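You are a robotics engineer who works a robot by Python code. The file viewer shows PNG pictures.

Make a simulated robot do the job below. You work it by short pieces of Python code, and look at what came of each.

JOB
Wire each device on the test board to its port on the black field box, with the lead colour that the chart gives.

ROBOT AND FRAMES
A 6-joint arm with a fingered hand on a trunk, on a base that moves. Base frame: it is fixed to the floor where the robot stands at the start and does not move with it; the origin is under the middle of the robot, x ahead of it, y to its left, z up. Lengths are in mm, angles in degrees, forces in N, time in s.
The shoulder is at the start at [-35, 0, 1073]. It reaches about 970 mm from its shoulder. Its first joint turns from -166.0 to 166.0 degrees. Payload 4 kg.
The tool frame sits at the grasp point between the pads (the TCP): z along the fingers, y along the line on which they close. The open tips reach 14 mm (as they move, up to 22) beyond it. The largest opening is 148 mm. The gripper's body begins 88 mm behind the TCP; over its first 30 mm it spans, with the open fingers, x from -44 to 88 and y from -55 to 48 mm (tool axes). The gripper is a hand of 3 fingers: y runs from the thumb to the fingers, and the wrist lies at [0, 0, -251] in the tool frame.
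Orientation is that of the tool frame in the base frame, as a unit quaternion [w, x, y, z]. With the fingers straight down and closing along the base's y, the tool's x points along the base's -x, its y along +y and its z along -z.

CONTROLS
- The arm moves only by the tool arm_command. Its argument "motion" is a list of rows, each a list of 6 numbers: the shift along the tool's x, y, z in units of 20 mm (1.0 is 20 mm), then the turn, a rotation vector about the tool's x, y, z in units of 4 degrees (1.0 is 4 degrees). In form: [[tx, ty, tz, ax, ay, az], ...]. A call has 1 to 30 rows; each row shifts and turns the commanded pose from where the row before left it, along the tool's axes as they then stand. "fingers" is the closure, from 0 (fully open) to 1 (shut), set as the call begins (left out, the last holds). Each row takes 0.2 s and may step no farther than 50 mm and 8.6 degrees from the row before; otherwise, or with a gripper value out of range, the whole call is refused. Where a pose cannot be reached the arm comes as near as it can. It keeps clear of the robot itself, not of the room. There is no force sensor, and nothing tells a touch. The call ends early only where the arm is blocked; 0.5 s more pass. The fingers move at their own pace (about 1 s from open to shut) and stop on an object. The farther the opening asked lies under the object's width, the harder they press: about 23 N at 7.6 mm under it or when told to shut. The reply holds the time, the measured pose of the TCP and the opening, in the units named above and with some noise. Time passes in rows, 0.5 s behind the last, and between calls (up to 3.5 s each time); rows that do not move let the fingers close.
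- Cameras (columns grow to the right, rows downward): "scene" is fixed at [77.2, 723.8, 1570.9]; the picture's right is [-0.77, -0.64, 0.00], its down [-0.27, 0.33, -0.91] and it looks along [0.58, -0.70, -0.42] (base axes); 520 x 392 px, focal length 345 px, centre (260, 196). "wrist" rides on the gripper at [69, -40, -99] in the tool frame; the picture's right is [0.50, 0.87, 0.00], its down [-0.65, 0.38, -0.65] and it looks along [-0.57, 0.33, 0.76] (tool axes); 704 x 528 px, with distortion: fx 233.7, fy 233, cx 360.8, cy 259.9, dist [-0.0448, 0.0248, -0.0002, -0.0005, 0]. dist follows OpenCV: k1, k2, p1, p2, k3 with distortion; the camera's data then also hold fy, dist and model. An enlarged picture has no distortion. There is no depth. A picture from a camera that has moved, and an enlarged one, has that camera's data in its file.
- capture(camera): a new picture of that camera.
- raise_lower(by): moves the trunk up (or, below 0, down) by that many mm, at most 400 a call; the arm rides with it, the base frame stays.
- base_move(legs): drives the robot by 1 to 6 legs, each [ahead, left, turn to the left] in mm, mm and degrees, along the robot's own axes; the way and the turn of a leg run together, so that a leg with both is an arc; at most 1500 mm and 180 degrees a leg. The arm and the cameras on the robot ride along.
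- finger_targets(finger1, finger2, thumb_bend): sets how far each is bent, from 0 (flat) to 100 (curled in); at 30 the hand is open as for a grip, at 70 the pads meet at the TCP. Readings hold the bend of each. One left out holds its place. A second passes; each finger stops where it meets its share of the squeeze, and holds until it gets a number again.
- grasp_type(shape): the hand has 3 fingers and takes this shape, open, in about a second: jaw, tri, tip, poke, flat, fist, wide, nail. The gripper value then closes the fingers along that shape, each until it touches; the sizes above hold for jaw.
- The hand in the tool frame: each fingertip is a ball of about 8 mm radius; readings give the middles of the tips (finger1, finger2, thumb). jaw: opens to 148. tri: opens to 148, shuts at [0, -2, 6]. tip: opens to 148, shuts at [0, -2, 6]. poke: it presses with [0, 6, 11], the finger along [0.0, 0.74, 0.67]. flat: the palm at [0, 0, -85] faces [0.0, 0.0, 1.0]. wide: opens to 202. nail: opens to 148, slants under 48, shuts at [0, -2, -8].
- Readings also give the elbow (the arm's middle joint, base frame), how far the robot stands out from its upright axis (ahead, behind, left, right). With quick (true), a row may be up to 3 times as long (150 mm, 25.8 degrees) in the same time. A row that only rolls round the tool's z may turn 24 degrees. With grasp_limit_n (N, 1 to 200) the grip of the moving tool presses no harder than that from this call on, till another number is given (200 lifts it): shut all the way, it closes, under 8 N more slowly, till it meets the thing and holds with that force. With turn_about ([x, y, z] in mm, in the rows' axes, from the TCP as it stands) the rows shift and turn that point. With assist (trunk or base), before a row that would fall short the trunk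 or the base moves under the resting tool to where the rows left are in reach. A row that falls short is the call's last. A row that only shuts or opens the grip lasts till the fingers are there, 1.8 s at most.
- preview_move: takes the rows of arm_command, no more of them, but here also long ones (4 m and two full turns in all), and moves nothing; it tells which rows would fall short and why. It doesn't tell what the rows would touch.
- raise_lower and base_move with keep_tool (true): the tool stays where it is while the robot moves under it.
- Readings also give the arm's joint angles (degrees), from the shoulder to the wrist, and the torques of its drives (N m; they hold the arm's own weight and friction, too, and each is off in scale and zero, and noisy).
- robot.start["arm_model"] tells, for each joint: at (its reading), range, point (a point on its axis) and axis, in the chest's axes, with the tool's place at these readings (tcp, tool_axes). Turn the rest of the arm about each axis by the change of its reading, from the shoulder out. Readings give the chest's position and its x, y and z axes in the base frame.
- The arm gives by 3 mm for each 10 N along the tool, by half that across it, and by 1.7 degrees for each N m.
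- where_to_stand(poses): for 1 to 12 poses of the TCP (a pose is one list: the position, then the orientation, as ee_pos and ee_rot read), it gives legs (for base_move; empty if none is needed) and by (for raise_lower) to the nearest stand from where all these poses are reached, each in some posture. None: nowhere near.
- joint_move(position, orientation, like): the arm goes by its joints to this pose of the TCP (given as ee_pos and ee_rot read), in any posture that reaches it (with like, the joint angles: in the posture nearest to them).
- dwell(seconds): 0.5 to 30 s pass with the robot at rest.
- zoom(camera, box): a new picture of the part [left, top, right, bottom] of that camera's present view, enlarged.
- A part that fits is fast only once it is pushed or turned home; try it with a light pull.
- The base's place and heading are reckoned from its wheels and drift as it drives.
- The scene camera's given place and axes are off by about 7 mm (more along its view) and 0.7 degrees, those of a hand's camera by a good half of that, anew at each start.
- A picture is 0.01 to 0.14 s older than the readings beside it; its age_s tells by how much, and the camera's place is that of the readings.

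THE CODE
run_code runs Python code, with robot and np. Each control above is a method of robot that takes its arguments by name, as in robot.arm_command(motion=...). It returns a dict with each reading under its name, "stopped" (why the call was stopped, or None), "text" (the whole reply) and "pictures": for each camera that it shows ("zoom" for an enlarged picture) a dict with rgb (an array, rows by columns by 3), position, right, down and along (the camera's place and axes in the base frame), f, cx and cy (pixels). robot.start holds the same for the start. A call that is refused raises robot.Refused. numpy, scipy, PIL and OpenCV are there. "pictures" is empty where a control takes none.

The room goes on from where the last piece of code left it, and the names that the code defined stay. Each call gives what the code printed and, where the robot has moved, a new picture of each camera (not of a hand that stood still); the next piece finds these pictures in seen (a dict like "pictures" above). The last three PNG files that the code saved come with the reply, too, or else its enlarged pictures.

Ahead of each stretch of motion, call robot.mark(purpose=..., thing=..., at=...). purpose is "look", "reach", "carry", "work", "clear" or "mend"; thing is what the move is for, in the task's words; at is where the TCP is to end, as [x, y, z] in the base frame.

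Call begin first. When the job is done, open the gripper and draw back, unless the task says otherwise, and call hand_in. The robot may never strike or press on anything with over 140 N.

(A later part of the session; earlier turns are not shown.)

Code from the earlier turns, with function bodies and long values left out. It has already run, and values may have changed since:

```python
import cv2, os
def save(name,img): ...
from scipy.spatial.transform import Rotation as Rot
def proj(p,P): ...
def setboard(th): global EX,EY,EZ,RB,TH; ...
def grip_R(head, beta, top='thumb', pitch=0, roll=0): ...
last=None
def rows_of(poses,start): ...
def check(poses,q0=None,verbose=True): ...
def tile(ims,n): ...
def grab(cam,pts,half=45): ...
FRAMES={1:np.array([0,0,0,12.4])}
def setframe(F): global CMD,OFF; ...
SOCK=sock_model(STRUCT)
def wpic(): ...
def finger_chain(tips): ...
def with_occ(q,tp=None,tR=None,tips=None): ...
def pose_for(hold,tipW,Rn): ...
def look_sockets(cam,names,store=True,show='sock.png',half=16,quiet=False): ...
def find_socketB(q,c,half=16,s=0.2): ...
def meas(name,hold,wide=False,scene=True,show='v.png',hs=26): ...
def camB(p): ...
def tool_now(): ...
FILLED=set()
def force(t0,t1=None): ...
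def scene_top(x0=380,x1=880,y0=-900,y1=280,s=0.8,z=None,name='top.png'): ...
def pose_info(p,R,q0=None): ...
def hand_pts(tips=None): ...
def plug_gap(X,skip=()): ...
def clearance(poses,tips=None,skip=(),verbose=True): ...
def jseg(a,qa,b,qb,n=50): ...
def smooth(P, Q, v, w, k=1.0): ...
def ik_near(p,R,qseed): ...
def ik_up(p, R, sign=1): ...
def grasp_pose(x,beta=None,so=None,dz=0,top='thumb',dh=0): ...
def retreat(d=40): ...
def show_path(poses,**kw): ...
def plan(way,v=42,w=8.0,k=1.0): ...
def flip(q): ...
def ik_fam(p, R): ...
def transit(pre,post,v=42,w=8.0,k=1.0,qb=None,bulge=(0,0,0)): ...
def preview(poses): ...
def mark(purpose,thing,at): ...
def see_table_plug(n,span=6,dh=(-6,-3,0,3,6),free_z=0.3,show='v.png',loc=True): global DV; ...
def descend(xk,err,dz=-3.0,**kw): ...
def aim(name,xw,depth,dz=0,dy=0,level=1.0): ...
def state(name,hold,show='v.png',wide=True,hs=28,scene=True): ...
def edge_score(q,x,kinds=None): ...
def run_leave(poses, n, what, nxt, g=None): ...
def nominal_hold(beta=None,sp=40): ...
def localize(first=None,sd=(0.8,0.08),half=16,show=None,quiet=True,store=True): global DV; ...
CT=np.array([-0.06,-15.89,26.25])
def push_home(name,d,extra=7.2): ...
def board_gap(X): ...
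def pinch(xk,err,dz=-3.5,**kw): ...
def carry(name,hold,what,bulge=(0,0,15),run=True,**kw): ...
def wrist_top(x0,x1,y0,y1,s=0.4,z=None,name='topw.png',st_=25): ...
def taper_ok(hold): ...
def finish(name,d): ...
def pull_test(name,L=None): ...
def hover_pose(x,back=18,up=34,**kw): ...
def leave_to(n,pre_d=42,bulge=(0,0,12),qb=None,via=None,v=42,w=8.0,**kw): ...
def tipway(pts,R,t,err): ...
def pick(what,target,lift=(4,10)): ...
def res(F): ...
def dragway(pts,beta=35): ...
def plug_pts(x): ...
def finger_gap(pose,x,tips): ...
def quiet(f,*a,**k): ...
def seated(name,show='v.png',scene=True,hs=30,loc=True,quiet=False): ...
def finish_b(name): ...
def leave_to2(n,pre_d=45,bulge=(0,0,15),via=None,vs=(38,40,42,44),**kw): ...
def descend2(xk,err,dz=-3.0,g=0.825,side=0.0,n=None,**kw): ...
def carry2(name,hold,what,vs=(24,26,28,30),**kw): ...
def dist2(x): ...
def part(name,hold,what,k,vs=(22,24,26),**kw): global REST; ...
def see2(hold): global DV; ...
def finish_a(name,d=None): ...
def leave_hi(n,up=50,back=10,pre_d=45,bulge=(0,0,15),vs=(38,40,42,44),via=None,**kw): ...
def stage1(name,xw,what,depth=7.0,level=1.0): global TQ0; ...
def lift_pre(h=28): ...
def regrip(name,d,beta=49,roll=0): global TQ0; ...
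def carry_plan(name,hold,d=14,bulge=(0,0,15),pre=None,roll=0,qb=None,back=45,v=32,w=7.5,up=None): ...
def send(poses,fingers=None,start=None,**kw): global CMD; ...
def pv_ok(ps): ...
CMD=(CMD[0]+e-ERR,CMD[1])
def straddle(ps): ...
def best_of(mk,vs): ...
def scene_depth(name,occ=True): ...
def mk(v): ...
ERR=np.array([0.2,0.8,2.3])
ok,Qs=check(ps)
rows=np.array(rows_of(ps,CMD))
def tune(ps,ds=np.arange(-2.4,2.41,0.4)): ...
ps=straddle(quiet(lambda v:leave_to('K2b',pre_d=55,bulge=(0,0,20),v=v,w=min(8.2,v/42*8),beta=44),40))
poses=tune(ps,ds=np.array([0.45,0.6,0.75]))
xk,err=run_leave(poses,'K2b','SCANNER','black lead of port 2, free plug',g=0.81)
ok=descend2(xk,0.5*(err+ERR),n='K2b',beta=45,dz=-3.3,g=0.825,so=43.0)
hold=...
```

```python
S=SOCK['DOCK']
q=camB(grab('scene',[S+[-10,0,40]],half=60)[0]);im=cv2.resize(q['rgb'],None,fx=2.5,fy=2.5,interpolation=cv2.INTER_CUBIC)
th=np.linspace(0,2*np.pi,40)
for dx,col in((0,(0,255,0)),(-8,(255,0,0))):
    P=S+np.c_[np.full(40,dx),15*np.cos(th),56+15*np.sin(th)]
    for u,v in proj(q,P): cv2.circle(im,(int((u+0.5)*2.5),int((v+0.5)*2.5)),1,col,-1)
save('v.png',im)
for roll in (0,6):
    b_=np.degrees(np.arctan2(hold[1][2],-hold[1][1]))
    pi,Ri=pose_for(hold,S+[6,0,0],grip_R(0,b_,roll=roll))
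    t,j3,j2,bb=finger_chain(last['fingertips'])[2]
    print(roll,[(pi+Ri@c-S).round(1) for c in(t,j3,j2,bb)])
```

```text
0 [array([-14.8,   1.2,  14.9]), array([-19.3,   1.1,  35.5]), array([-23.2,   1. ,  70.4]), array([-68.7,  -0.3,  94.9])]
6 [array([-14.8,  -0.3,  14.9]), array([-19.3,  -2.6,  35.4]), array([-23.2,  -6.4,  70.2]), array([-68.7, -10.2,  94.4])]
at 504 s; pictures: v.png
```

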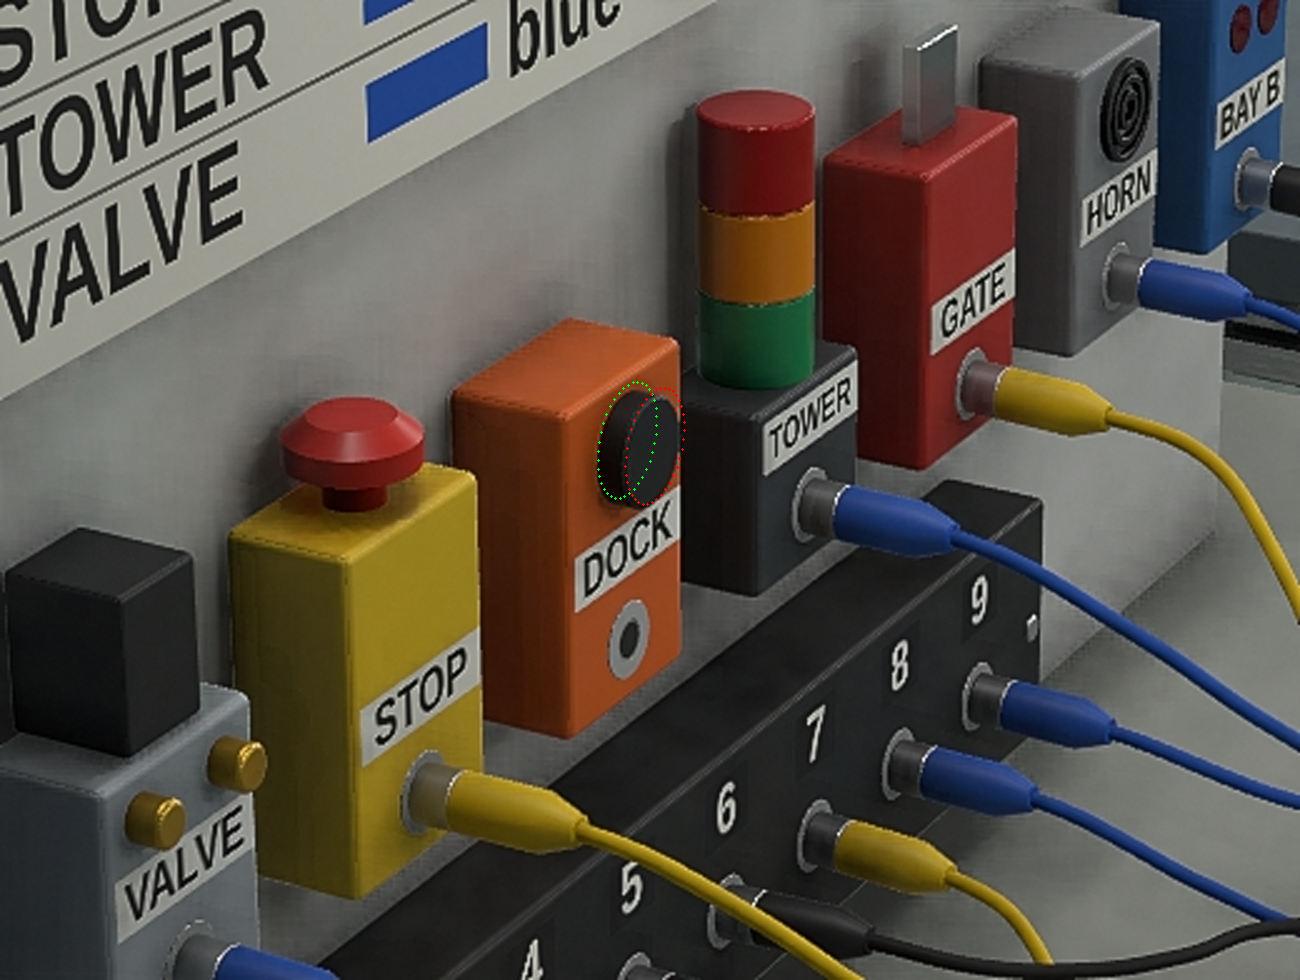

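```python
def button_gap(pose,tips):
    p,R=pose;t,j3,j2,bb=finger_chain(tips)[2]
    C=np.array([t+(j3-t)*s for s in np.linspace(0,1,6)]+[j3+(j2-j3)*s for s in np.linspace(0,1,9)[1:]]+[j2+(bb-j2)*s for s in np.linspace(0,1,6)[1:]])@R.T+p-S
    dx=np.maximum(-8-C[:,0],0);dr=np.maximum(np.hypot(C[:,1],C[:,2]-54.5)-14.5,0)
    return (np.hypot(dx,dr)-10.5).min().round(1)
for roll in (0,10,15,20,25,28):
    o=[]
    for db in(0,-3):
        h_=(hold[0],Rot.from_euler('x',-db,degrees=True).apply(hold[1]))
        b_=np.degrees(np.arctan2(h_[1][2],-h_[1][1]))
        ps_=pose_for(h_,S+[7.5,0,0],grip_R(0,b_,roll=roll));o.append((round(b_),button_gap(ps_,last['fingertips'])))
    Rn=grip_R(0,49,roll=roll);pt=S+[10.5+4-20,0,0]-Rn@CT
    print(roll,o,'push',button_gap((pt,Rn),[[11,7,2],[-11,7,2],[0,-19,7]]),clearance([ps_,(pt,Rn)],verbose=False),ik_fam(*ps_)[0].round(0),ik_fam(pt,Rn)[0].round(0))
```

```text
0 [(42, np.float64(-0.2)), (39, np.float64(-2.3))] push 4.7 {'board': (-3.0, 'j3', 0), 'table': (146.0, 'tip', 1), 'plugs': (49.0, 'j2', 0)} [ 13.  26.   0.  85.  28.  24. 144.] [13. 24.  0. 95. 77. 12. 96.]
10 [(42, np.float64(-0.1)), (39, np.float64(-2.2))] push 5.2 {'board': (-3.0, 'j2', 0), 'table': (142.9, 'j3', 1), 'plugs': (44.2, 'j2', 0)} [ 17.  28.   0.  83.  44.  31. 133.] [ 17.  25.   0.  94.  79.  21. 100.]
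15 [(42, np.float64(0.3)), (39, np.float64(-2.0))] push 5.8 {'board': (-3.0, 'j2', 0), 'table': (140.4, 'j3', 1), 'plugs': (42.5, 'j2', 0)} [ 18.  29.   0.  82.  50.  35. 130.] [ 18.  26.   0.  93.  81.  26. 102.]
20 [(42, np.float64(1.1)), (39, np.float64(-1.2))] push 6.8 {'board': (-2.7, 'j2', 0), 'table': (137.9, 'j3', 1), 'plugs': (41.4, 'j2', 0)} [ 20.  30.   0.  81.  55.  39. 128.] [ 20.  27.   0.  92.  82.  30. 103.]
25 [(42, np.float64(3.0)), (39, np.float64(0.9))] push 8.3 {'board': (-1.9, 'j3', 0), 'table': (135.5, 'j3', 1), 'plugs': (40.9, 'j2', 0)} [ 22.  31.   0.  80.  60.  44. 127.] [ 21.  28.   0.  91.  83.  35. 105.]
28 [(42, np.float64(4.4)), (39, np.float64(2.7))] push 9.5 {'board': (-1.5, 'j3', 0), 'table': (134.1, 'j3', 1), 'plugs': (40.8, 'j2', 0)} [ 22.  32.   0.  79.  62.  46. 127.] [ 22.  29.   0.  91.  84.  37. 106.]
at 504 s; pictures: none, as the robot has not moved
```

```python
LIFT=np.array([0.,-4,36])
ps=best_of(lambda v:carry('DOCK',hold,'',v=v,w=min(8,v/26*7.5),run=False,bulge=(-55,-25,55),roll=30,up=6),(28,30,32))
show_path(ps)
```

```text
ok [True, True, True] min j5 3.0 step 5.6 v 28 n 26
ik ok True n 26 end [ 24.  29.   0.  88.  72.  45. 117.] min [-23.   1.   0.  88.  67.  44.  40.] max [ 25.  29.   0. 130.  75.  45. 117.] maxstep 5.6
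clearance {'board': (21.5, 'j3', 25), 'table': (12.3, 'tip', 0), 'plugs': (55.8, 'cam', 25)}
[[ 479.  119.  877.  -23.   28.  115.   70.   44.   40.]
 [ 481.  106.  908.  -21.   24.  117.   67.   45.   45.]
 [ 488.   61.  935.  -16.   17.  122.   67.   45.   52.]
 [ 498.   13.  959.  -10.   11.  126.   68.   45.   57.]
 [ 510.  -35.  980.   -3.    6.  129.   69.   45.   63.]
 [ 527.  -83.  998.    3.    3.  130.   69.   45.   70.]
 [ 548. -130. 1013.    9.    1.  129.   70.   45.   76.]
 [ 575. -175. 1022.   14.    2.  126.   71.   45.   83.]
 [ 608. -218. 1026.   19.    5.  122.   72.   45.   89.]
 [ 643. -258. 1026.   22.   10.  116.   73.   45.   96.]
 [ 682. -296. 1022.   24.   15.  109.   74.   45.  102.]
 [ 721. -332. 1017.   25.   21.  101.   75.   45.  108.]
 [ 771. -349. 1010.   24.   28.   91.   73.   45.  115.]]
at 504 s; pictures: scene, wrist
```

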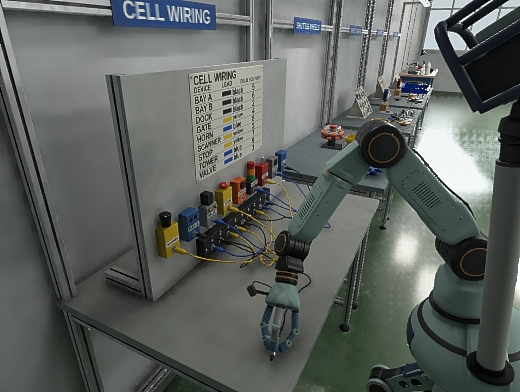

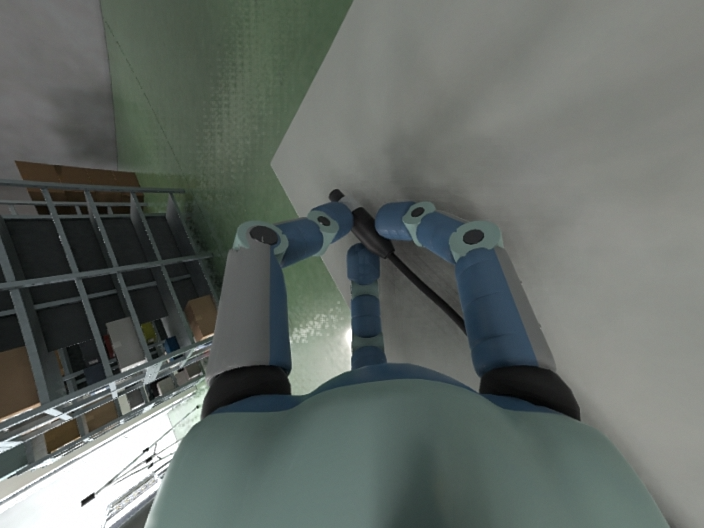

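```python
mark('carry','black plug of port 2 to DOCK',ps[-1][0])
r=send(ps);print(r['fingertips'])
DV=None;ob=look_sockets('wrist',['DOCK'],half=16,store=False,show=None)
localize('DOCK',sd=(1.2,0.08));hold,xa,xb=meas('DOCK',hold,wide=True);print(tool_now()[0]-CMD[0])
qs,im=scene_top(380,880,-800,150)
```

```text
t 509.3 stop None B [ 784.73 -350.52 1009.36] err [ 0.46 -2.02  1.28] [ 0.02 -0.09  0.09] w 13.3 bend [68.0, 69.0, 63.0] q [24.0, 29.3, 0.0, 87.1, 71.2, 45.0, 117.2]
[[13.6, 3.9, 5.1], [-12.2, 2.3, 2.5], [0.0, -20.6, 6.5]]
DOCK outer [ 0.    2.64 -1.26] 10.68 1.0 inner [ 0.    2.9  -1.44] 5.03 1.0 m 0.96
localize ['DOCK'] [ 1.52 -0.84  0.24 -0.   -0.01 -0.02] rms 0.01
wrist: tip [-12.29  -0.57   1.03] ang [-0.44  1.63] [(67, 129)]
both: tip [-12.93  -1.25   1.38] ang [0.91 0.71] [(68, 129), (71, 131)]
hold c [  0.69 -12.89  20.05] beta 40.0 yaw 1.3 pinch at s=42.7 off axis [ 0.51 -1.39 -1.68]
[ 1.48 -0.43  2.97]
at 509 s; pictures: scene, wrist, v.png, top.png
```

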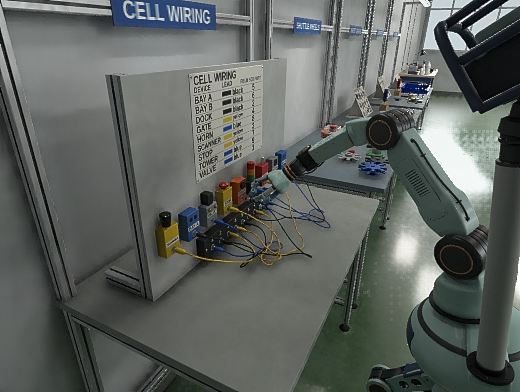

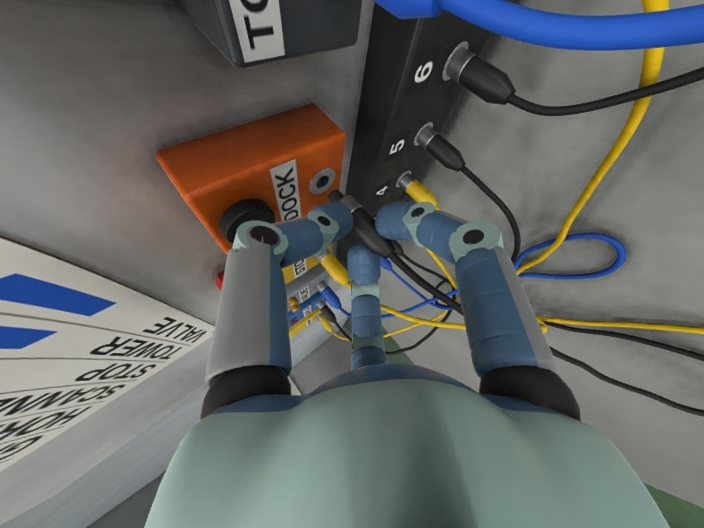

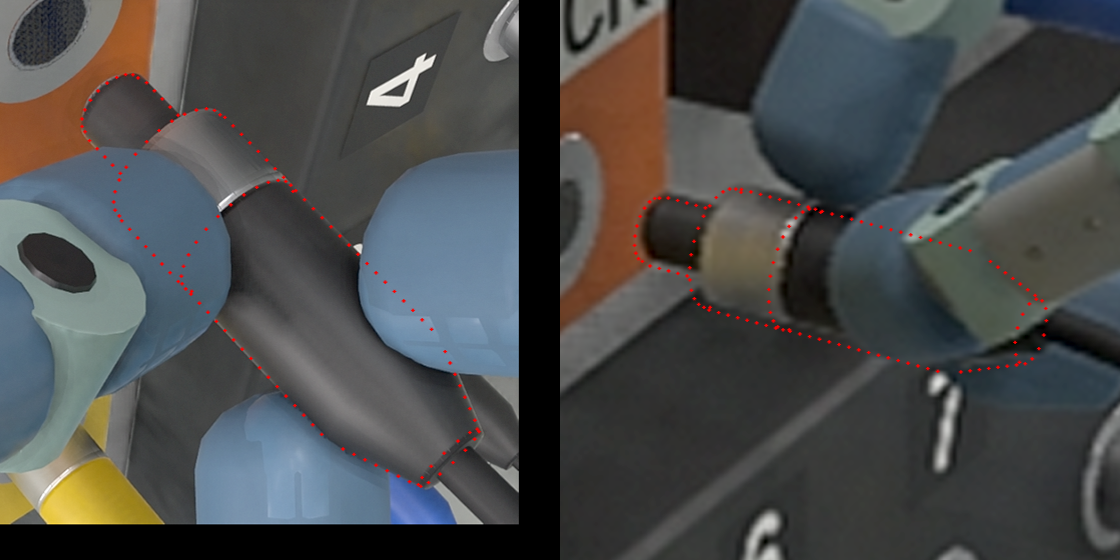

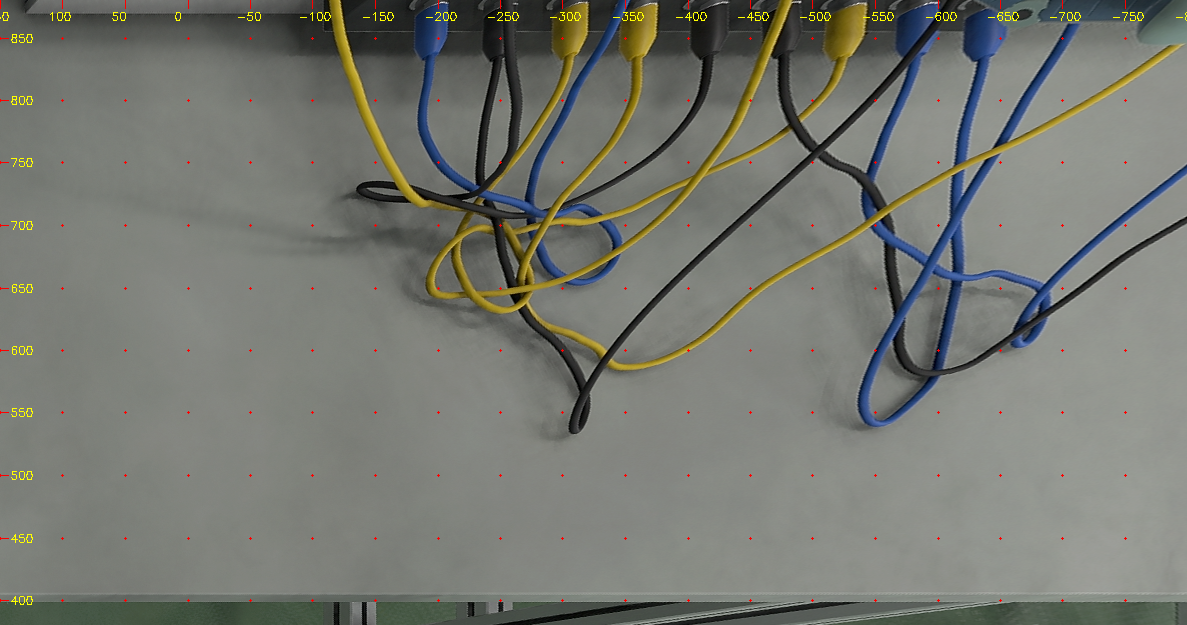

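```python
tp,tR=tool_now();pw=wpic();ray=S-camB(pw)['position'];ray/=np.linalg.norm(ray);print(ray)
qs_=with_occ(camB(grab('scene',[xa[:3]],half=30)[0]),tp,tR)
sc=lambda x:edge_score(qs_,x,(3,6,7))+0.5*edge_score(qs_,x,(1,2))
c=[(round(float(sc(np.r_[xa[:3]+t*ray,xa[3:]])),2),round(float(t),2)) for t in np.arange(-4,2.1,0.4)];print(c)
t=max(c)[1];DV=(DV[0],DV[1]+np.r_[t*ray,0,0,0]);print(DV[1])
hold,xa,xb=meas('DOCK',hold);print(tool_now()[0]-CMD[0])
p3,R3=aim('DOCK',xb,7.5,level=0.9);print('button gap',button_gap((p3+tool_now()[0]-CMD[0],R3),last['fingertips']))
```

```text
[ 0.55  0.72 -0.42]
[(4.74, -4.0), (6.22, -3.6), (7.1, -3.2), (8.66, -2.8), (9.5, -2.4), (9.73, -2.0), (9.34, -1.6), (8.2, -1.2), (7.37, -0.8), (6.1, -0.4), (4.26, -0.0), (1.95, 0.4), (1.34, 0.8), (1.13, 1.2), (1.3, 1.6), (1.17, 2.0)]
[ 0.41 -2.27  1.08 -0.   -0.01 -0.02]
wrist: tip [-13.42  -2.04   1.91] ang [-0.43  1.66] [(67, 129)]
both: tip [-13.07  -1.4    1.41] ang [0.14 0.88] [(58, 129), (74, 131)]
hold c [  0.7  -12.9   20.01] beta 40.0 yaw 1.2 pinch at s=42.7 off axis [ 0.49 -1.37 -1.66]
[ 0.37 -1.87  3.81]
button gap 6.2
at 509 s; pictures: v.png
```

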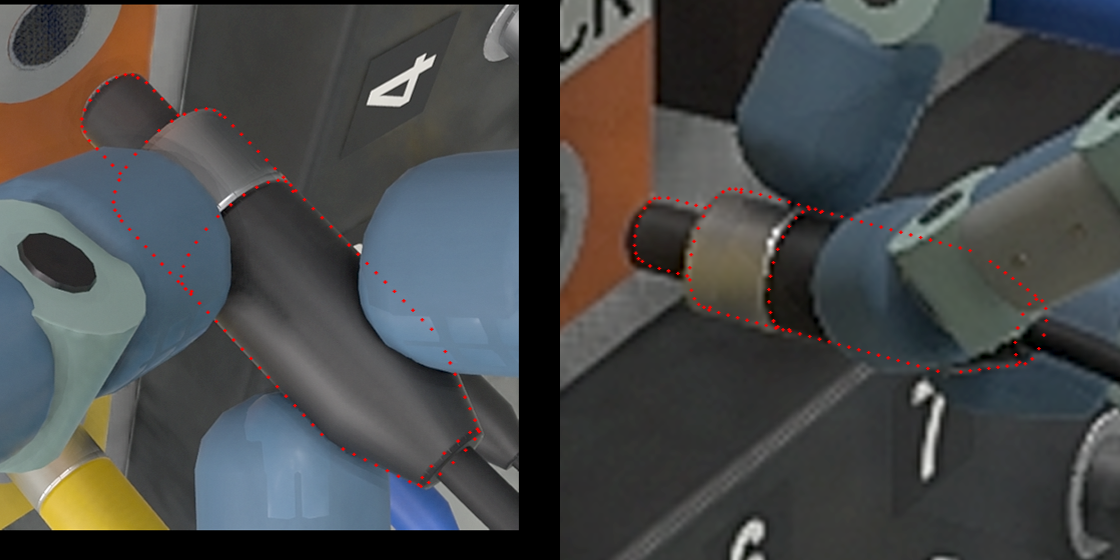

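```python
d,xw,hold=stage1('DOCK',xb,'black plug into DOCK',depth=9.6,level=0.9)
print('button gap',button_gap(tool_now(),last['fingertips']))
q=camB(grab('scene',[S+[-15,0,35]],half=50)[0]);save('v1.png',cv2.resize(q['rgb'],None,fx=1.6,fy=1.6,interpolation=cv2.INTER_CUBIC))
```

```text
clearance {'board': (5.5, 'j3', 0), 'table': (131.9, 'j3', 0), 'plugs': (45.2, 'cam', 0)}
t 511.1 stop None B [ 805.72 -345.96 1009.66] err [-1.24  1.05  2.39] [-0.14  0.07 -0.07] w 14.8 bend [67.0, 69.0, 63.0] q [22.7, 31.9, 0.0, 81.7, 67.6, 44.7, 122.7]
no sockets
SEATED depth 4.5 (scan 4.1) off [-0.09  0.06] ang [-1.36  1.45] [(32, 129), (46, 131)] force [5.41 0.22 0.75] tool err [-3.06  0.01  2.79]
hold c [  1.37 -12.53  18.56] beta 39.0 yaw 1.6 pinch at s=42.0 off axis [-0.12  0.01  0.01]
tips [[13.5, 5.3, 5.4], [-12.2, 3.9, 4.0], [0.0, -20.6, 6.5]] [67.0, 69.0, 63.0]
button gap 6.5
at 511 s; pictures: scene, wrist, v.png, v1.png
```

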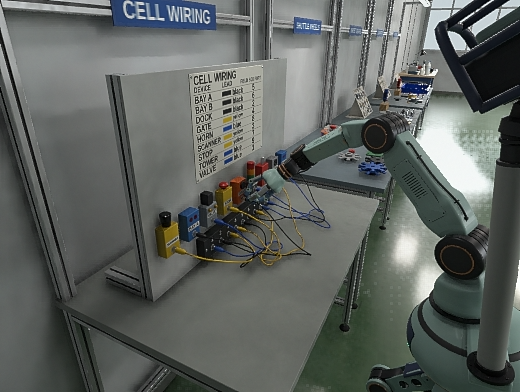

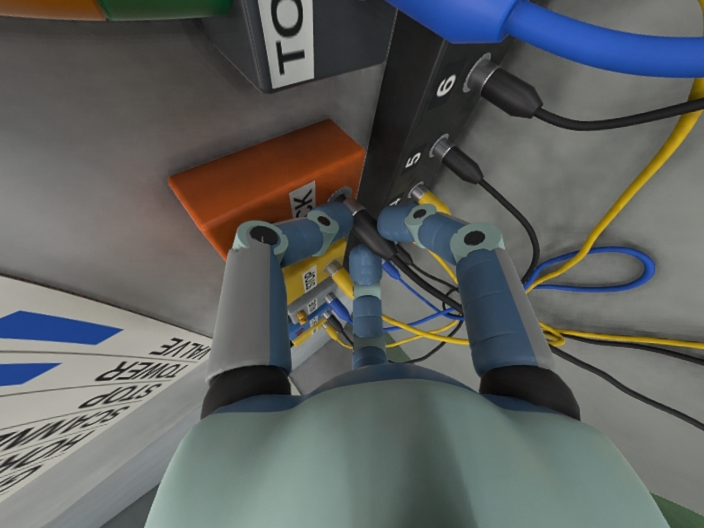

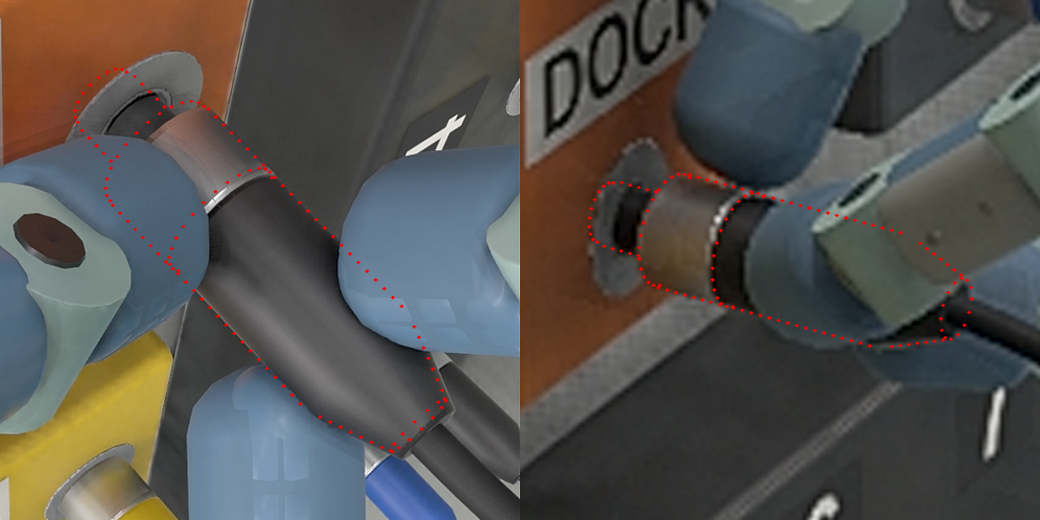

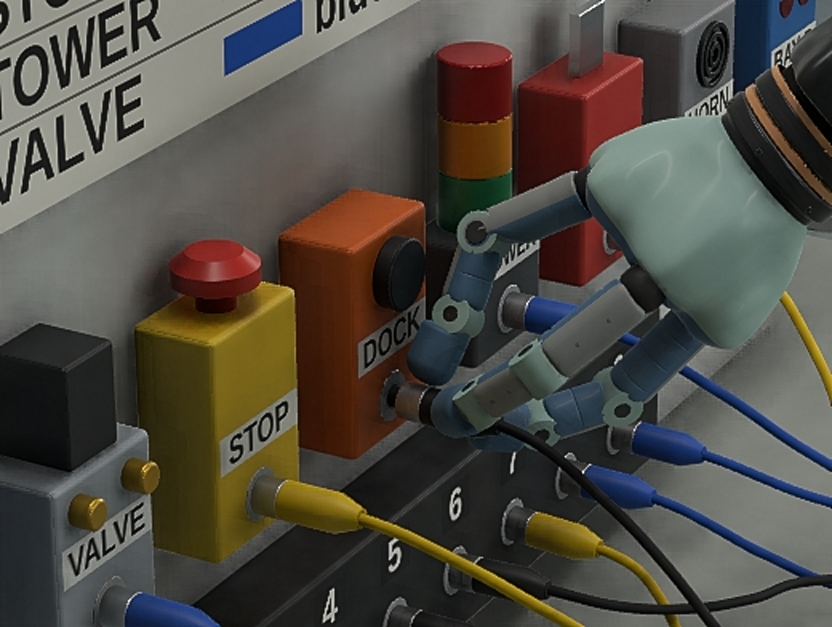

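```python
ERR=np.array([-0.2,-0.9,3.2])
d,xw,hold=regrip('DOCK',4.8,roll=22)
print('button gap',button_gap(tool_now(),last['fingertips']))
```

```text
t 512.6 stop None B [ 795.92 -347.67 1009.26] err [ 0.15 -1.26  2.63] [-0.07  0.15  0.04] w 28.9 bend [62.0, 62.0, 62.0] q [20.5, 26.4, 0.0, 93.7, 83.8, 32.2, 102.4]
no sockets
SEATED depth 3.7 (scan 2.6) off [-0.07  0.15] ang [-1.17  3.97] [(63, 127), (67, 131)] force [0. 0. 0.] tool err [-0.34  0.18  2.67]
hold c [  0.94 -15.05  25.84] beta 44.8 yaw -0.3 pinch at s=52.6 off axis [-1.03  3.27  3.28]
tips [[18.9, 11.5, 6.1], [-18.7, 11.1, 6.2], [0.1, -22.4, 5.9]] [62.0, 62.0, 62.0]
button gap 14.9
at 513 s; pictures: scene, wrist, v0.png
```

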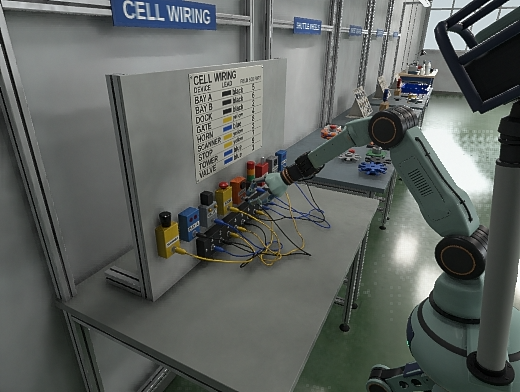

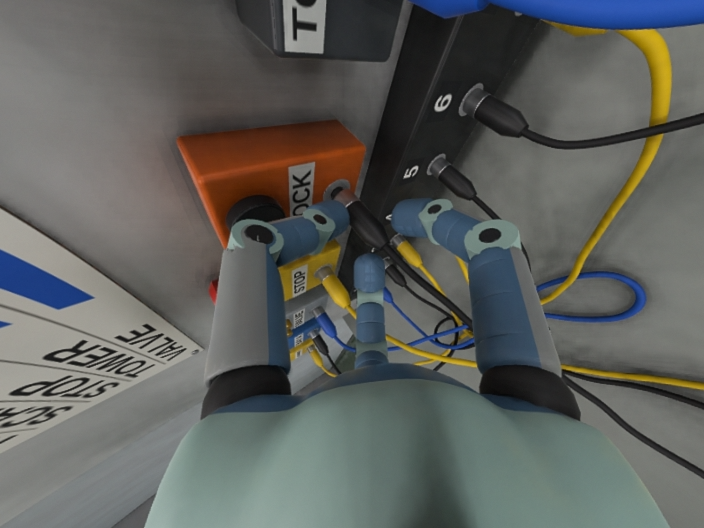

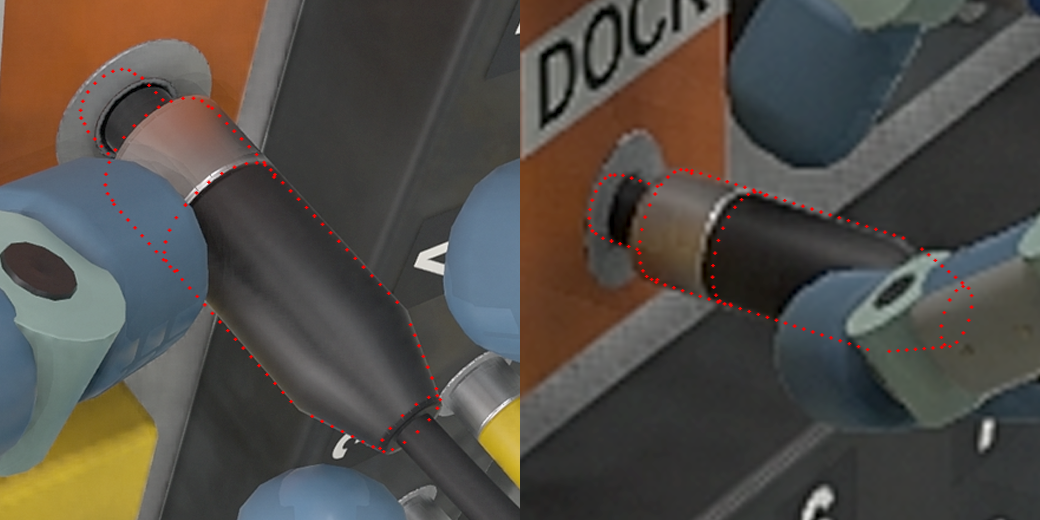

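```python
F=FRAMES[3].copy();F[:3]-=RB@np.array([1.1,-1.3,0.5]);setframe(F);DV=None
d,xw,hold=finish_a('DOCK',4.7)
print('button gap',button_gap(tool_now(),last['fingertips']));scene_depth('DOCK')
if d>9.3:
    d,xw,hold=pull_test('DOCK',L=9.0);scene_depth('DOCK')
```

```text
t 513.7 bend [69.0, 70.0, 66.0] w 8.8 tips [[11.8, 5.3, 3.8], [-11.0, 3.5, 1.7], [0.1, -16.3, 6.2]] None
no sockets
SEATED depth 5.1 (scan 4.9) off [ 0.09 -0.04] ang [ 1.52 -0.15] [(39, 127), (57, 131)] force [ 1.89  0.41 -1.29] tool err [-0.35  0.06  2.9 ]
hold c [  0.15 -15.39  25.86] beta 49.7 yaw -1.3 pinch at s=50.4 off axis [-0.43  0.11  0.08]
tips [[11.8, 5.3, 3.8], [-11.0, 3.5, 1.7], [0.1, -16.3, 6.2]] [69.0, 70.0, 66.0]
taper 50.4 -0.1 -0.4
t 515.3 stop None B [ 805.53 -347.99 1009.76] err [-3.93 -0.28  2.63] [0.16 0.45 0.1 ] w 12.0 bend [69.0, 69.0, 66.0] q [20.2, 27.7, 0.0, 91.3, 81.5, 32.2, 105.1]
no sockets
SEATED depth 10.8 (scan 10.9) off [0.34 0.42] ang [2.   2.59] [(18, 127), (32, 131)] force [11.71 -0.08  0.3 ] tool err [-4.2  -0.52  2.71]
hold c [ -0.36 -13.1   23.85] beta 47.1 yaw -2.8 pinch at s=49.7 off axis [-0.32 -0.4  -0.39]
tips [[11.4, 6.6, 1.6], [-9.9, 6.8, 1.9], [0.3, -16.6, 6.4]] [69.0, 69.0, 66.0]
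button gap 8.8
DOCK [(13.52, np.float64(10.25), 0, 1.5), (13.31, np.float64(10.0), 0, 1.5), (13.22, np.float64(10.5), 0, 1.5), (12.71, np.float64(10.75), 0, 1.5)]
t 516.5 stop None B [ 802.96 -348.04 1009.16] err [ 2.5  -0.32  2.03] [-0.01  0.06  0.05] w 10.1 bend [70.0, 70.0, 66.0] q [20.3, 27.1, 0.0, 92.5, 83.0, 32.1, 103.5]
no sockets
SEATED depth 11.1 (scan 10.9) off [0.62 0.31] ang [3.59 1.78] [(18, 125), (36, 131)] force [-2.67 -0.18 -0.02] tool err [ 1.36 -0.6   1.58]
hold c [ -0.69 -16.47  25.86] beta 48.5 yaw -4.0 pinch at s=52.1 off axis [-0.48  0.11  0.05]
tips [[12.0, 5.0, 1.8], [-9.9, 4.7, 2.0], [-0.4, -18.3, 7.3]] [70.0, 70.0, 66.0]
DOCK [(13.94, np.float64(10.25), 0, 0), (13.75, np.float64(10.5), 0, 0), (13.7, np.float64(10.5), 0, 1.5), (13.62, np.float64(10.0), 0, 0)]
at 516 s; pictures: scene, wrist, v1.png, v0.png, v.png
```

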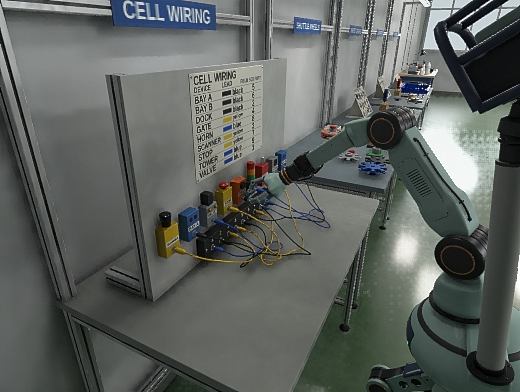

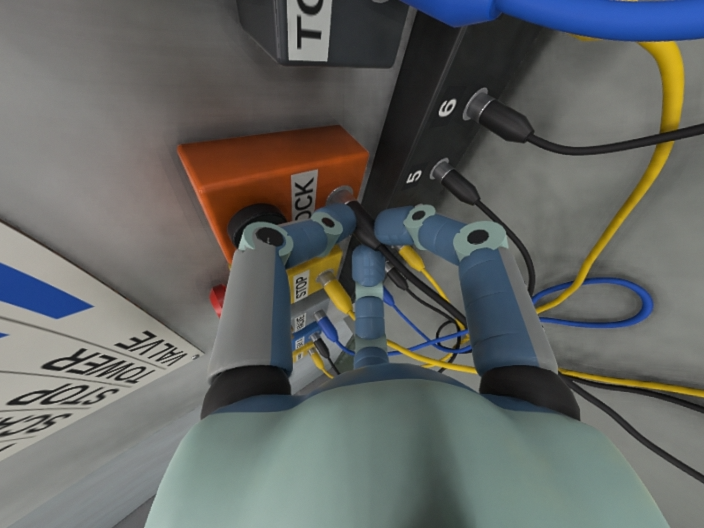

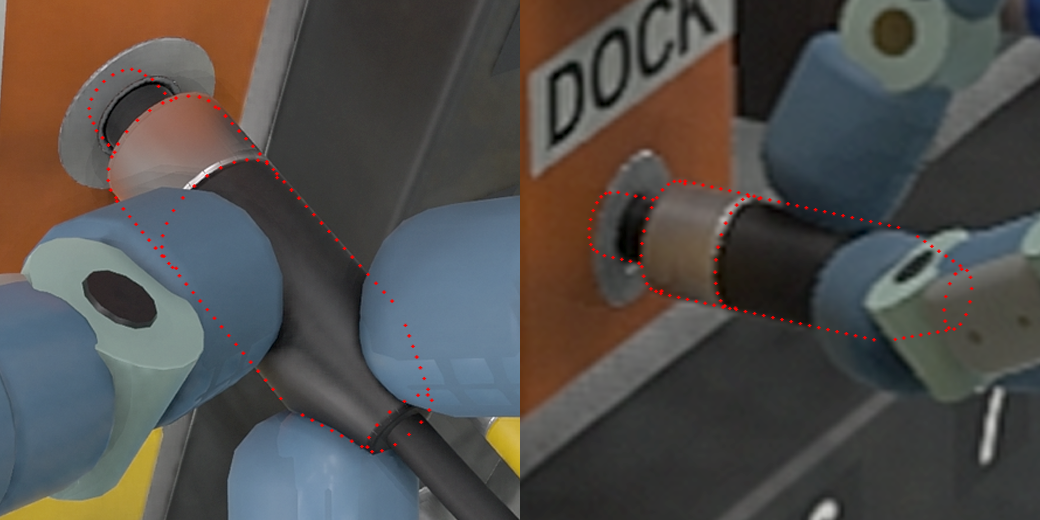

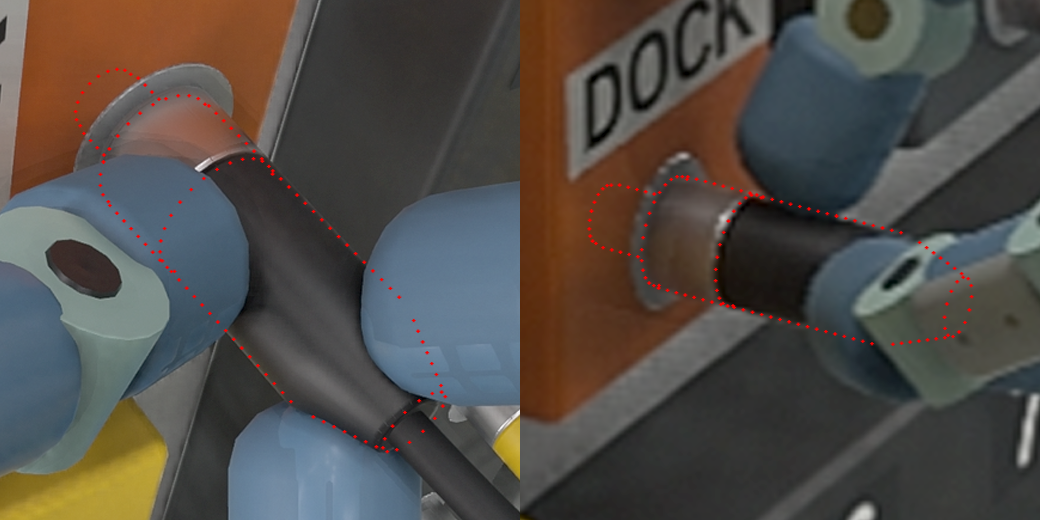

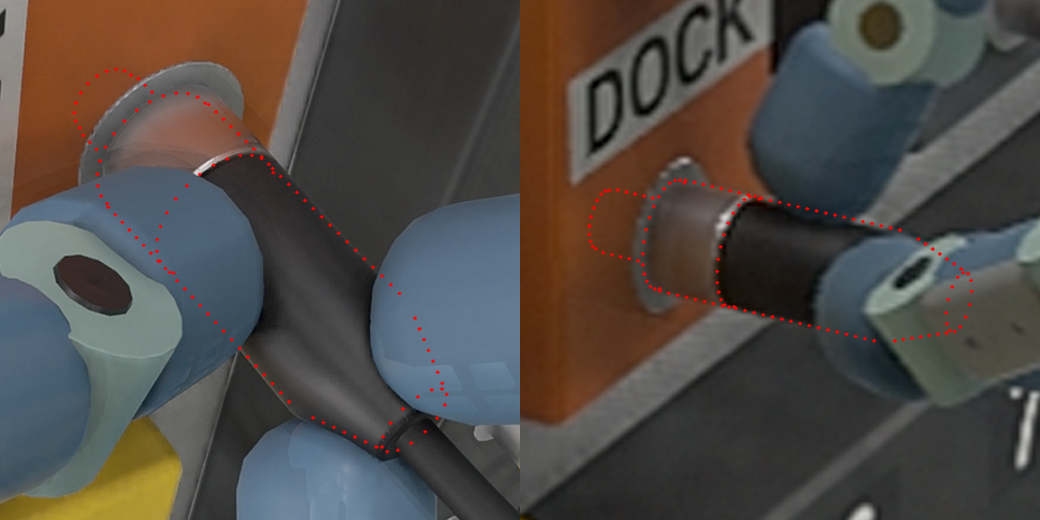

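```python
FILLED.add('DOCK')
end=(np.array([590.,-365,1105]),grip_R(0,46,roll=22))
poses=[CMD]+plan([retreat(55),(np.array([690.,-358,1075]),grip_R(0,48,roll=22)),end],v=30,w=5)
show_path(poses,skip=('DOCK',));print(pv_ok(poses)[0])
k=5;print(poses[k-1][0]);clearance(poses[k-1:],tips=[[71,41,6],[-71,41,6],[0,-82,6]])
```

```text
ik ok True n 10 end [ 37.  -3.   0. 121.  73.  47. 104.] min [ 20.  -3.   0.  92.  73.  32. 102.] max [ 37.  27.   0. 121.  84.  47. 104.] maxstep 4.2
clearance {'board': (9.7, 'j3', 0), 'table': (135.2, 'j3', 0), 'plugs': (49.9, 'j2', 0)}
[[ 800. -348. 1007.   20.   27.   93.   84.   32.  102.]
 [ 768. -357. 1036.   23.   21.   98.   82.   34.  103.]
 [ 717. -359. 1064.   26.   13.  106.   80.   37.  103.]
 [ 661. -360. 1084.   30.    5.  114.   77.   41.  104.]
 [ 604. -364. 1101.   35.   -2.  120.   74.   46.  104.]]
True
[ 716.54 -359.25 1064.05]
clearance {'board': (54.9, 'tip', 0), 'table': (146.8, 'tip', 0), 'plugs': (90.9, 'tip', 0)}
at 516 s; pictures: scene, wrist
```

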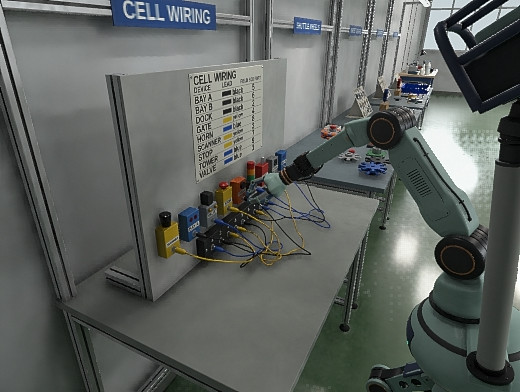

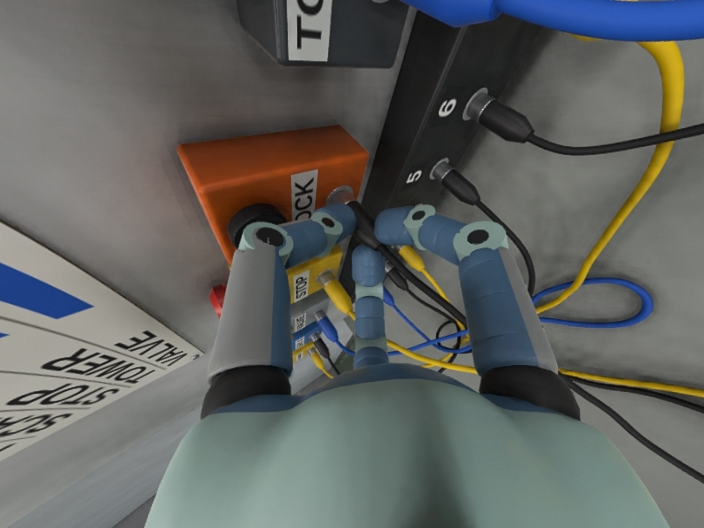

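```python
mark('clear','black plug in DOCK',end[0])
send(poses[:6],fingers=0.81);r=send(poses[6:]+[poses[-1]],fingers=0.0);print(r['width'],r['fingertips'])
DV=None
ims=[]
for n in ['SCANNER','BAY A','VALVE','STOP','DOCK','TOWER','GATE','HORN','BAY B']+[str(i) for i in range(1,10)]:
    im,q=scene_depth(n,occ=False);uv=proj(q,SOCK[n]+[-14,0,0]);h=abs(proj(q,SOCK[n]+[-14,0,30])[1]-uv[1])*1.15
    M=np.array([[115/h,0,150-uv[0]*115/h],[0,115/h,115-uv[1]*115/h]]);c=cv2.warpAffine(q['rgb'],M,(300,230),flags=cv2.INTER_CUBIC)
    cv2.putText(c,n,(4,222),0,0.6,(0,255,0),2);ims.append(c)
save('v.png',tile(ims,5))
qs,im=scene_top(380,880,-900,200)
```

```text
t 518.7 stop None B [ 690.63 -359.88 1077.06] err [ 1.77 -0.98  2.5 ] [ 0.11 -0.03  0.02] w 28.1 bend [63.0, 63.0, 62.0] q [27.6, 9.2, 0.0, 109.8, 78.6, 38.7, 103.9]
t 520.1 stop None B [ 591.45 -365.53 1107.26] err [ 1.45 -0.53  2.26] [ 0.09 -0.23 -0.13] w 147.5 bend [30.0, 30.0, 30.0] q [36.6, -3.3, 0.0, 121.1, 72.7, 47.1, 104.5]
147.5 [[70.6, 41.0, 6.7], [-69.9, 40.9, 5.9], [0.1, -82.9, 6.4]]
SCANNER [(12.16, np.float64(9.5), 0, 0), (12.14, np.float64(9.75), 0, 0), (12.01, np.float64(10.0), 0, 0), (11.92, np.float64(9.25), 0, 0)]
BAY A [(12.3, np.float64(10.0), 0, 0), (12.14, np.float64(9.75), 0, 0), (12.06, np.float64(10.25), 0, 0), (11.67, np.float64(10.5), 0, 0)]
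VALVE [(13.02, np.float64(10.25), 0, 1.5), (12.94, np.float64(10.0), 0, 1.5), (12.91, np.float64(10.5), 0, 1.5), (12.7, np.float64(9.75), 0, 1.5)]
STOP [(13.72, np.float64(10.0), 0, 0), (13.63, np.float64(10.25), 0, 0), (13.59, np.float64(9.75), 0, 0), (13.4, np.float64(10.5), 0, 0)]
DOCK [(11.79, np.float64(10.75), 0, 1.5), (11.76, np.float64(10.5), 0, 1.5), (11.53, np.float64(10.25), 0, 1.5), (11.34, np.float64(11.0), 0, 1.5)]
TOWER [(11.75, np.float64(10.0), 0, 1.5), (11.64, np.float64(10.25), 0, 1.5), (11.61, np.float64(9.75), 0, 1.5), (11.51, np.float64(10.0), 0, 0)]
GATE [(13.56, np.float64(10.0), 0, 1.5), (13.5, np.float64(9.75), 0, 1.5), (13.48, np.float64(10.25), 0, 1.5), (13.35, np.float64(10.5), 0, 1.5)]
HORN [(14.2, np.float64(10.5), 0, 0), (14.18, np.float64(10.75), 0, 0), (14.12, np.float64(10.75), 0, 1.5), (14.04, np.float64(10.5), 0, 1.5)]
BAY B [(13.32, np.float64(10.0), 0, 1.5), (13.26, np.float64(9.75), 0, 1.5), (13.25, np.float64(10.25), 0, 1.5), (13.04, np.float64(9.5), 0, 1.5)]
1 [(11.82, np.float64(10.25), 0, 0), (11.68, np.float64(10.5), 0, 0), (11.61, np.float64(10.0), 0, 0), (11.51, np.float64(11.5), 0, 0)]
2 [(9.07, np.float64(9.75), 0, 1.5), (9.03, np.float64(9.5), 0, 1.5), (8.93, np.float64(10.0), 0, 1.5), (8.76, np.float64(10.25), 0, 1.5)]
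3 [(13.44, np.float64(11.5), 0, 0), (13.42, np.float64(11.25), 0, 0), (13.31, np.float64(11.75), 0, 0), (13.23, np.float64(11.0), 0, 0)]
4 [(14.16, np.float64(11.0), 0, 1.5), (14.16, np.float64(10.75), 0, 1.5), (14.11, np.float64(10.5), 0, 1.5), (14.09, np.float64(11.25), 0, 1.5)]
5 [(11.0, np.float64(10.25), 0, 0), (10.82, np.float64(10.0), 0, 0), (10.69, np.float64(10.5), 0, 0), (10.4, np.float64(9.75), 0, 0)]
6 [(6.1, np.float64(9.75), 0, 0), (6.03, np.float64(9.5), 0, 0), (6.02, np.float64(10.0), 0, 0), (5.99, np.float64(9.25), 0, 0)]
7 [(11.73, np.float64(11.5), 0, 1.5), (11.73, np.float64(11.75), 0, 1.5), (11.71, np.float64(12.0), 0, 1.5), (11.7, np.float64(11.25), 0, 1.5)]
8 [(10.15, np.float64(9.75), 0, 0), (10.05, np.float64(9.5), 0, 0), (10.02, np.float64(10.0), 0, 0), (9.95, np.float64(10.25), 0, 0)]
9 [(12.09, np.float64(9.5), 0, 1.5), (12.03, np.float64(9.75), 0, 1.5), (11.96, np.float64(9.25), 0, 1.5), (11.81, np.float64(10.0), 0, 1.5)]
at 520 s; pictures: scene, wrist, v.png, top.png
```

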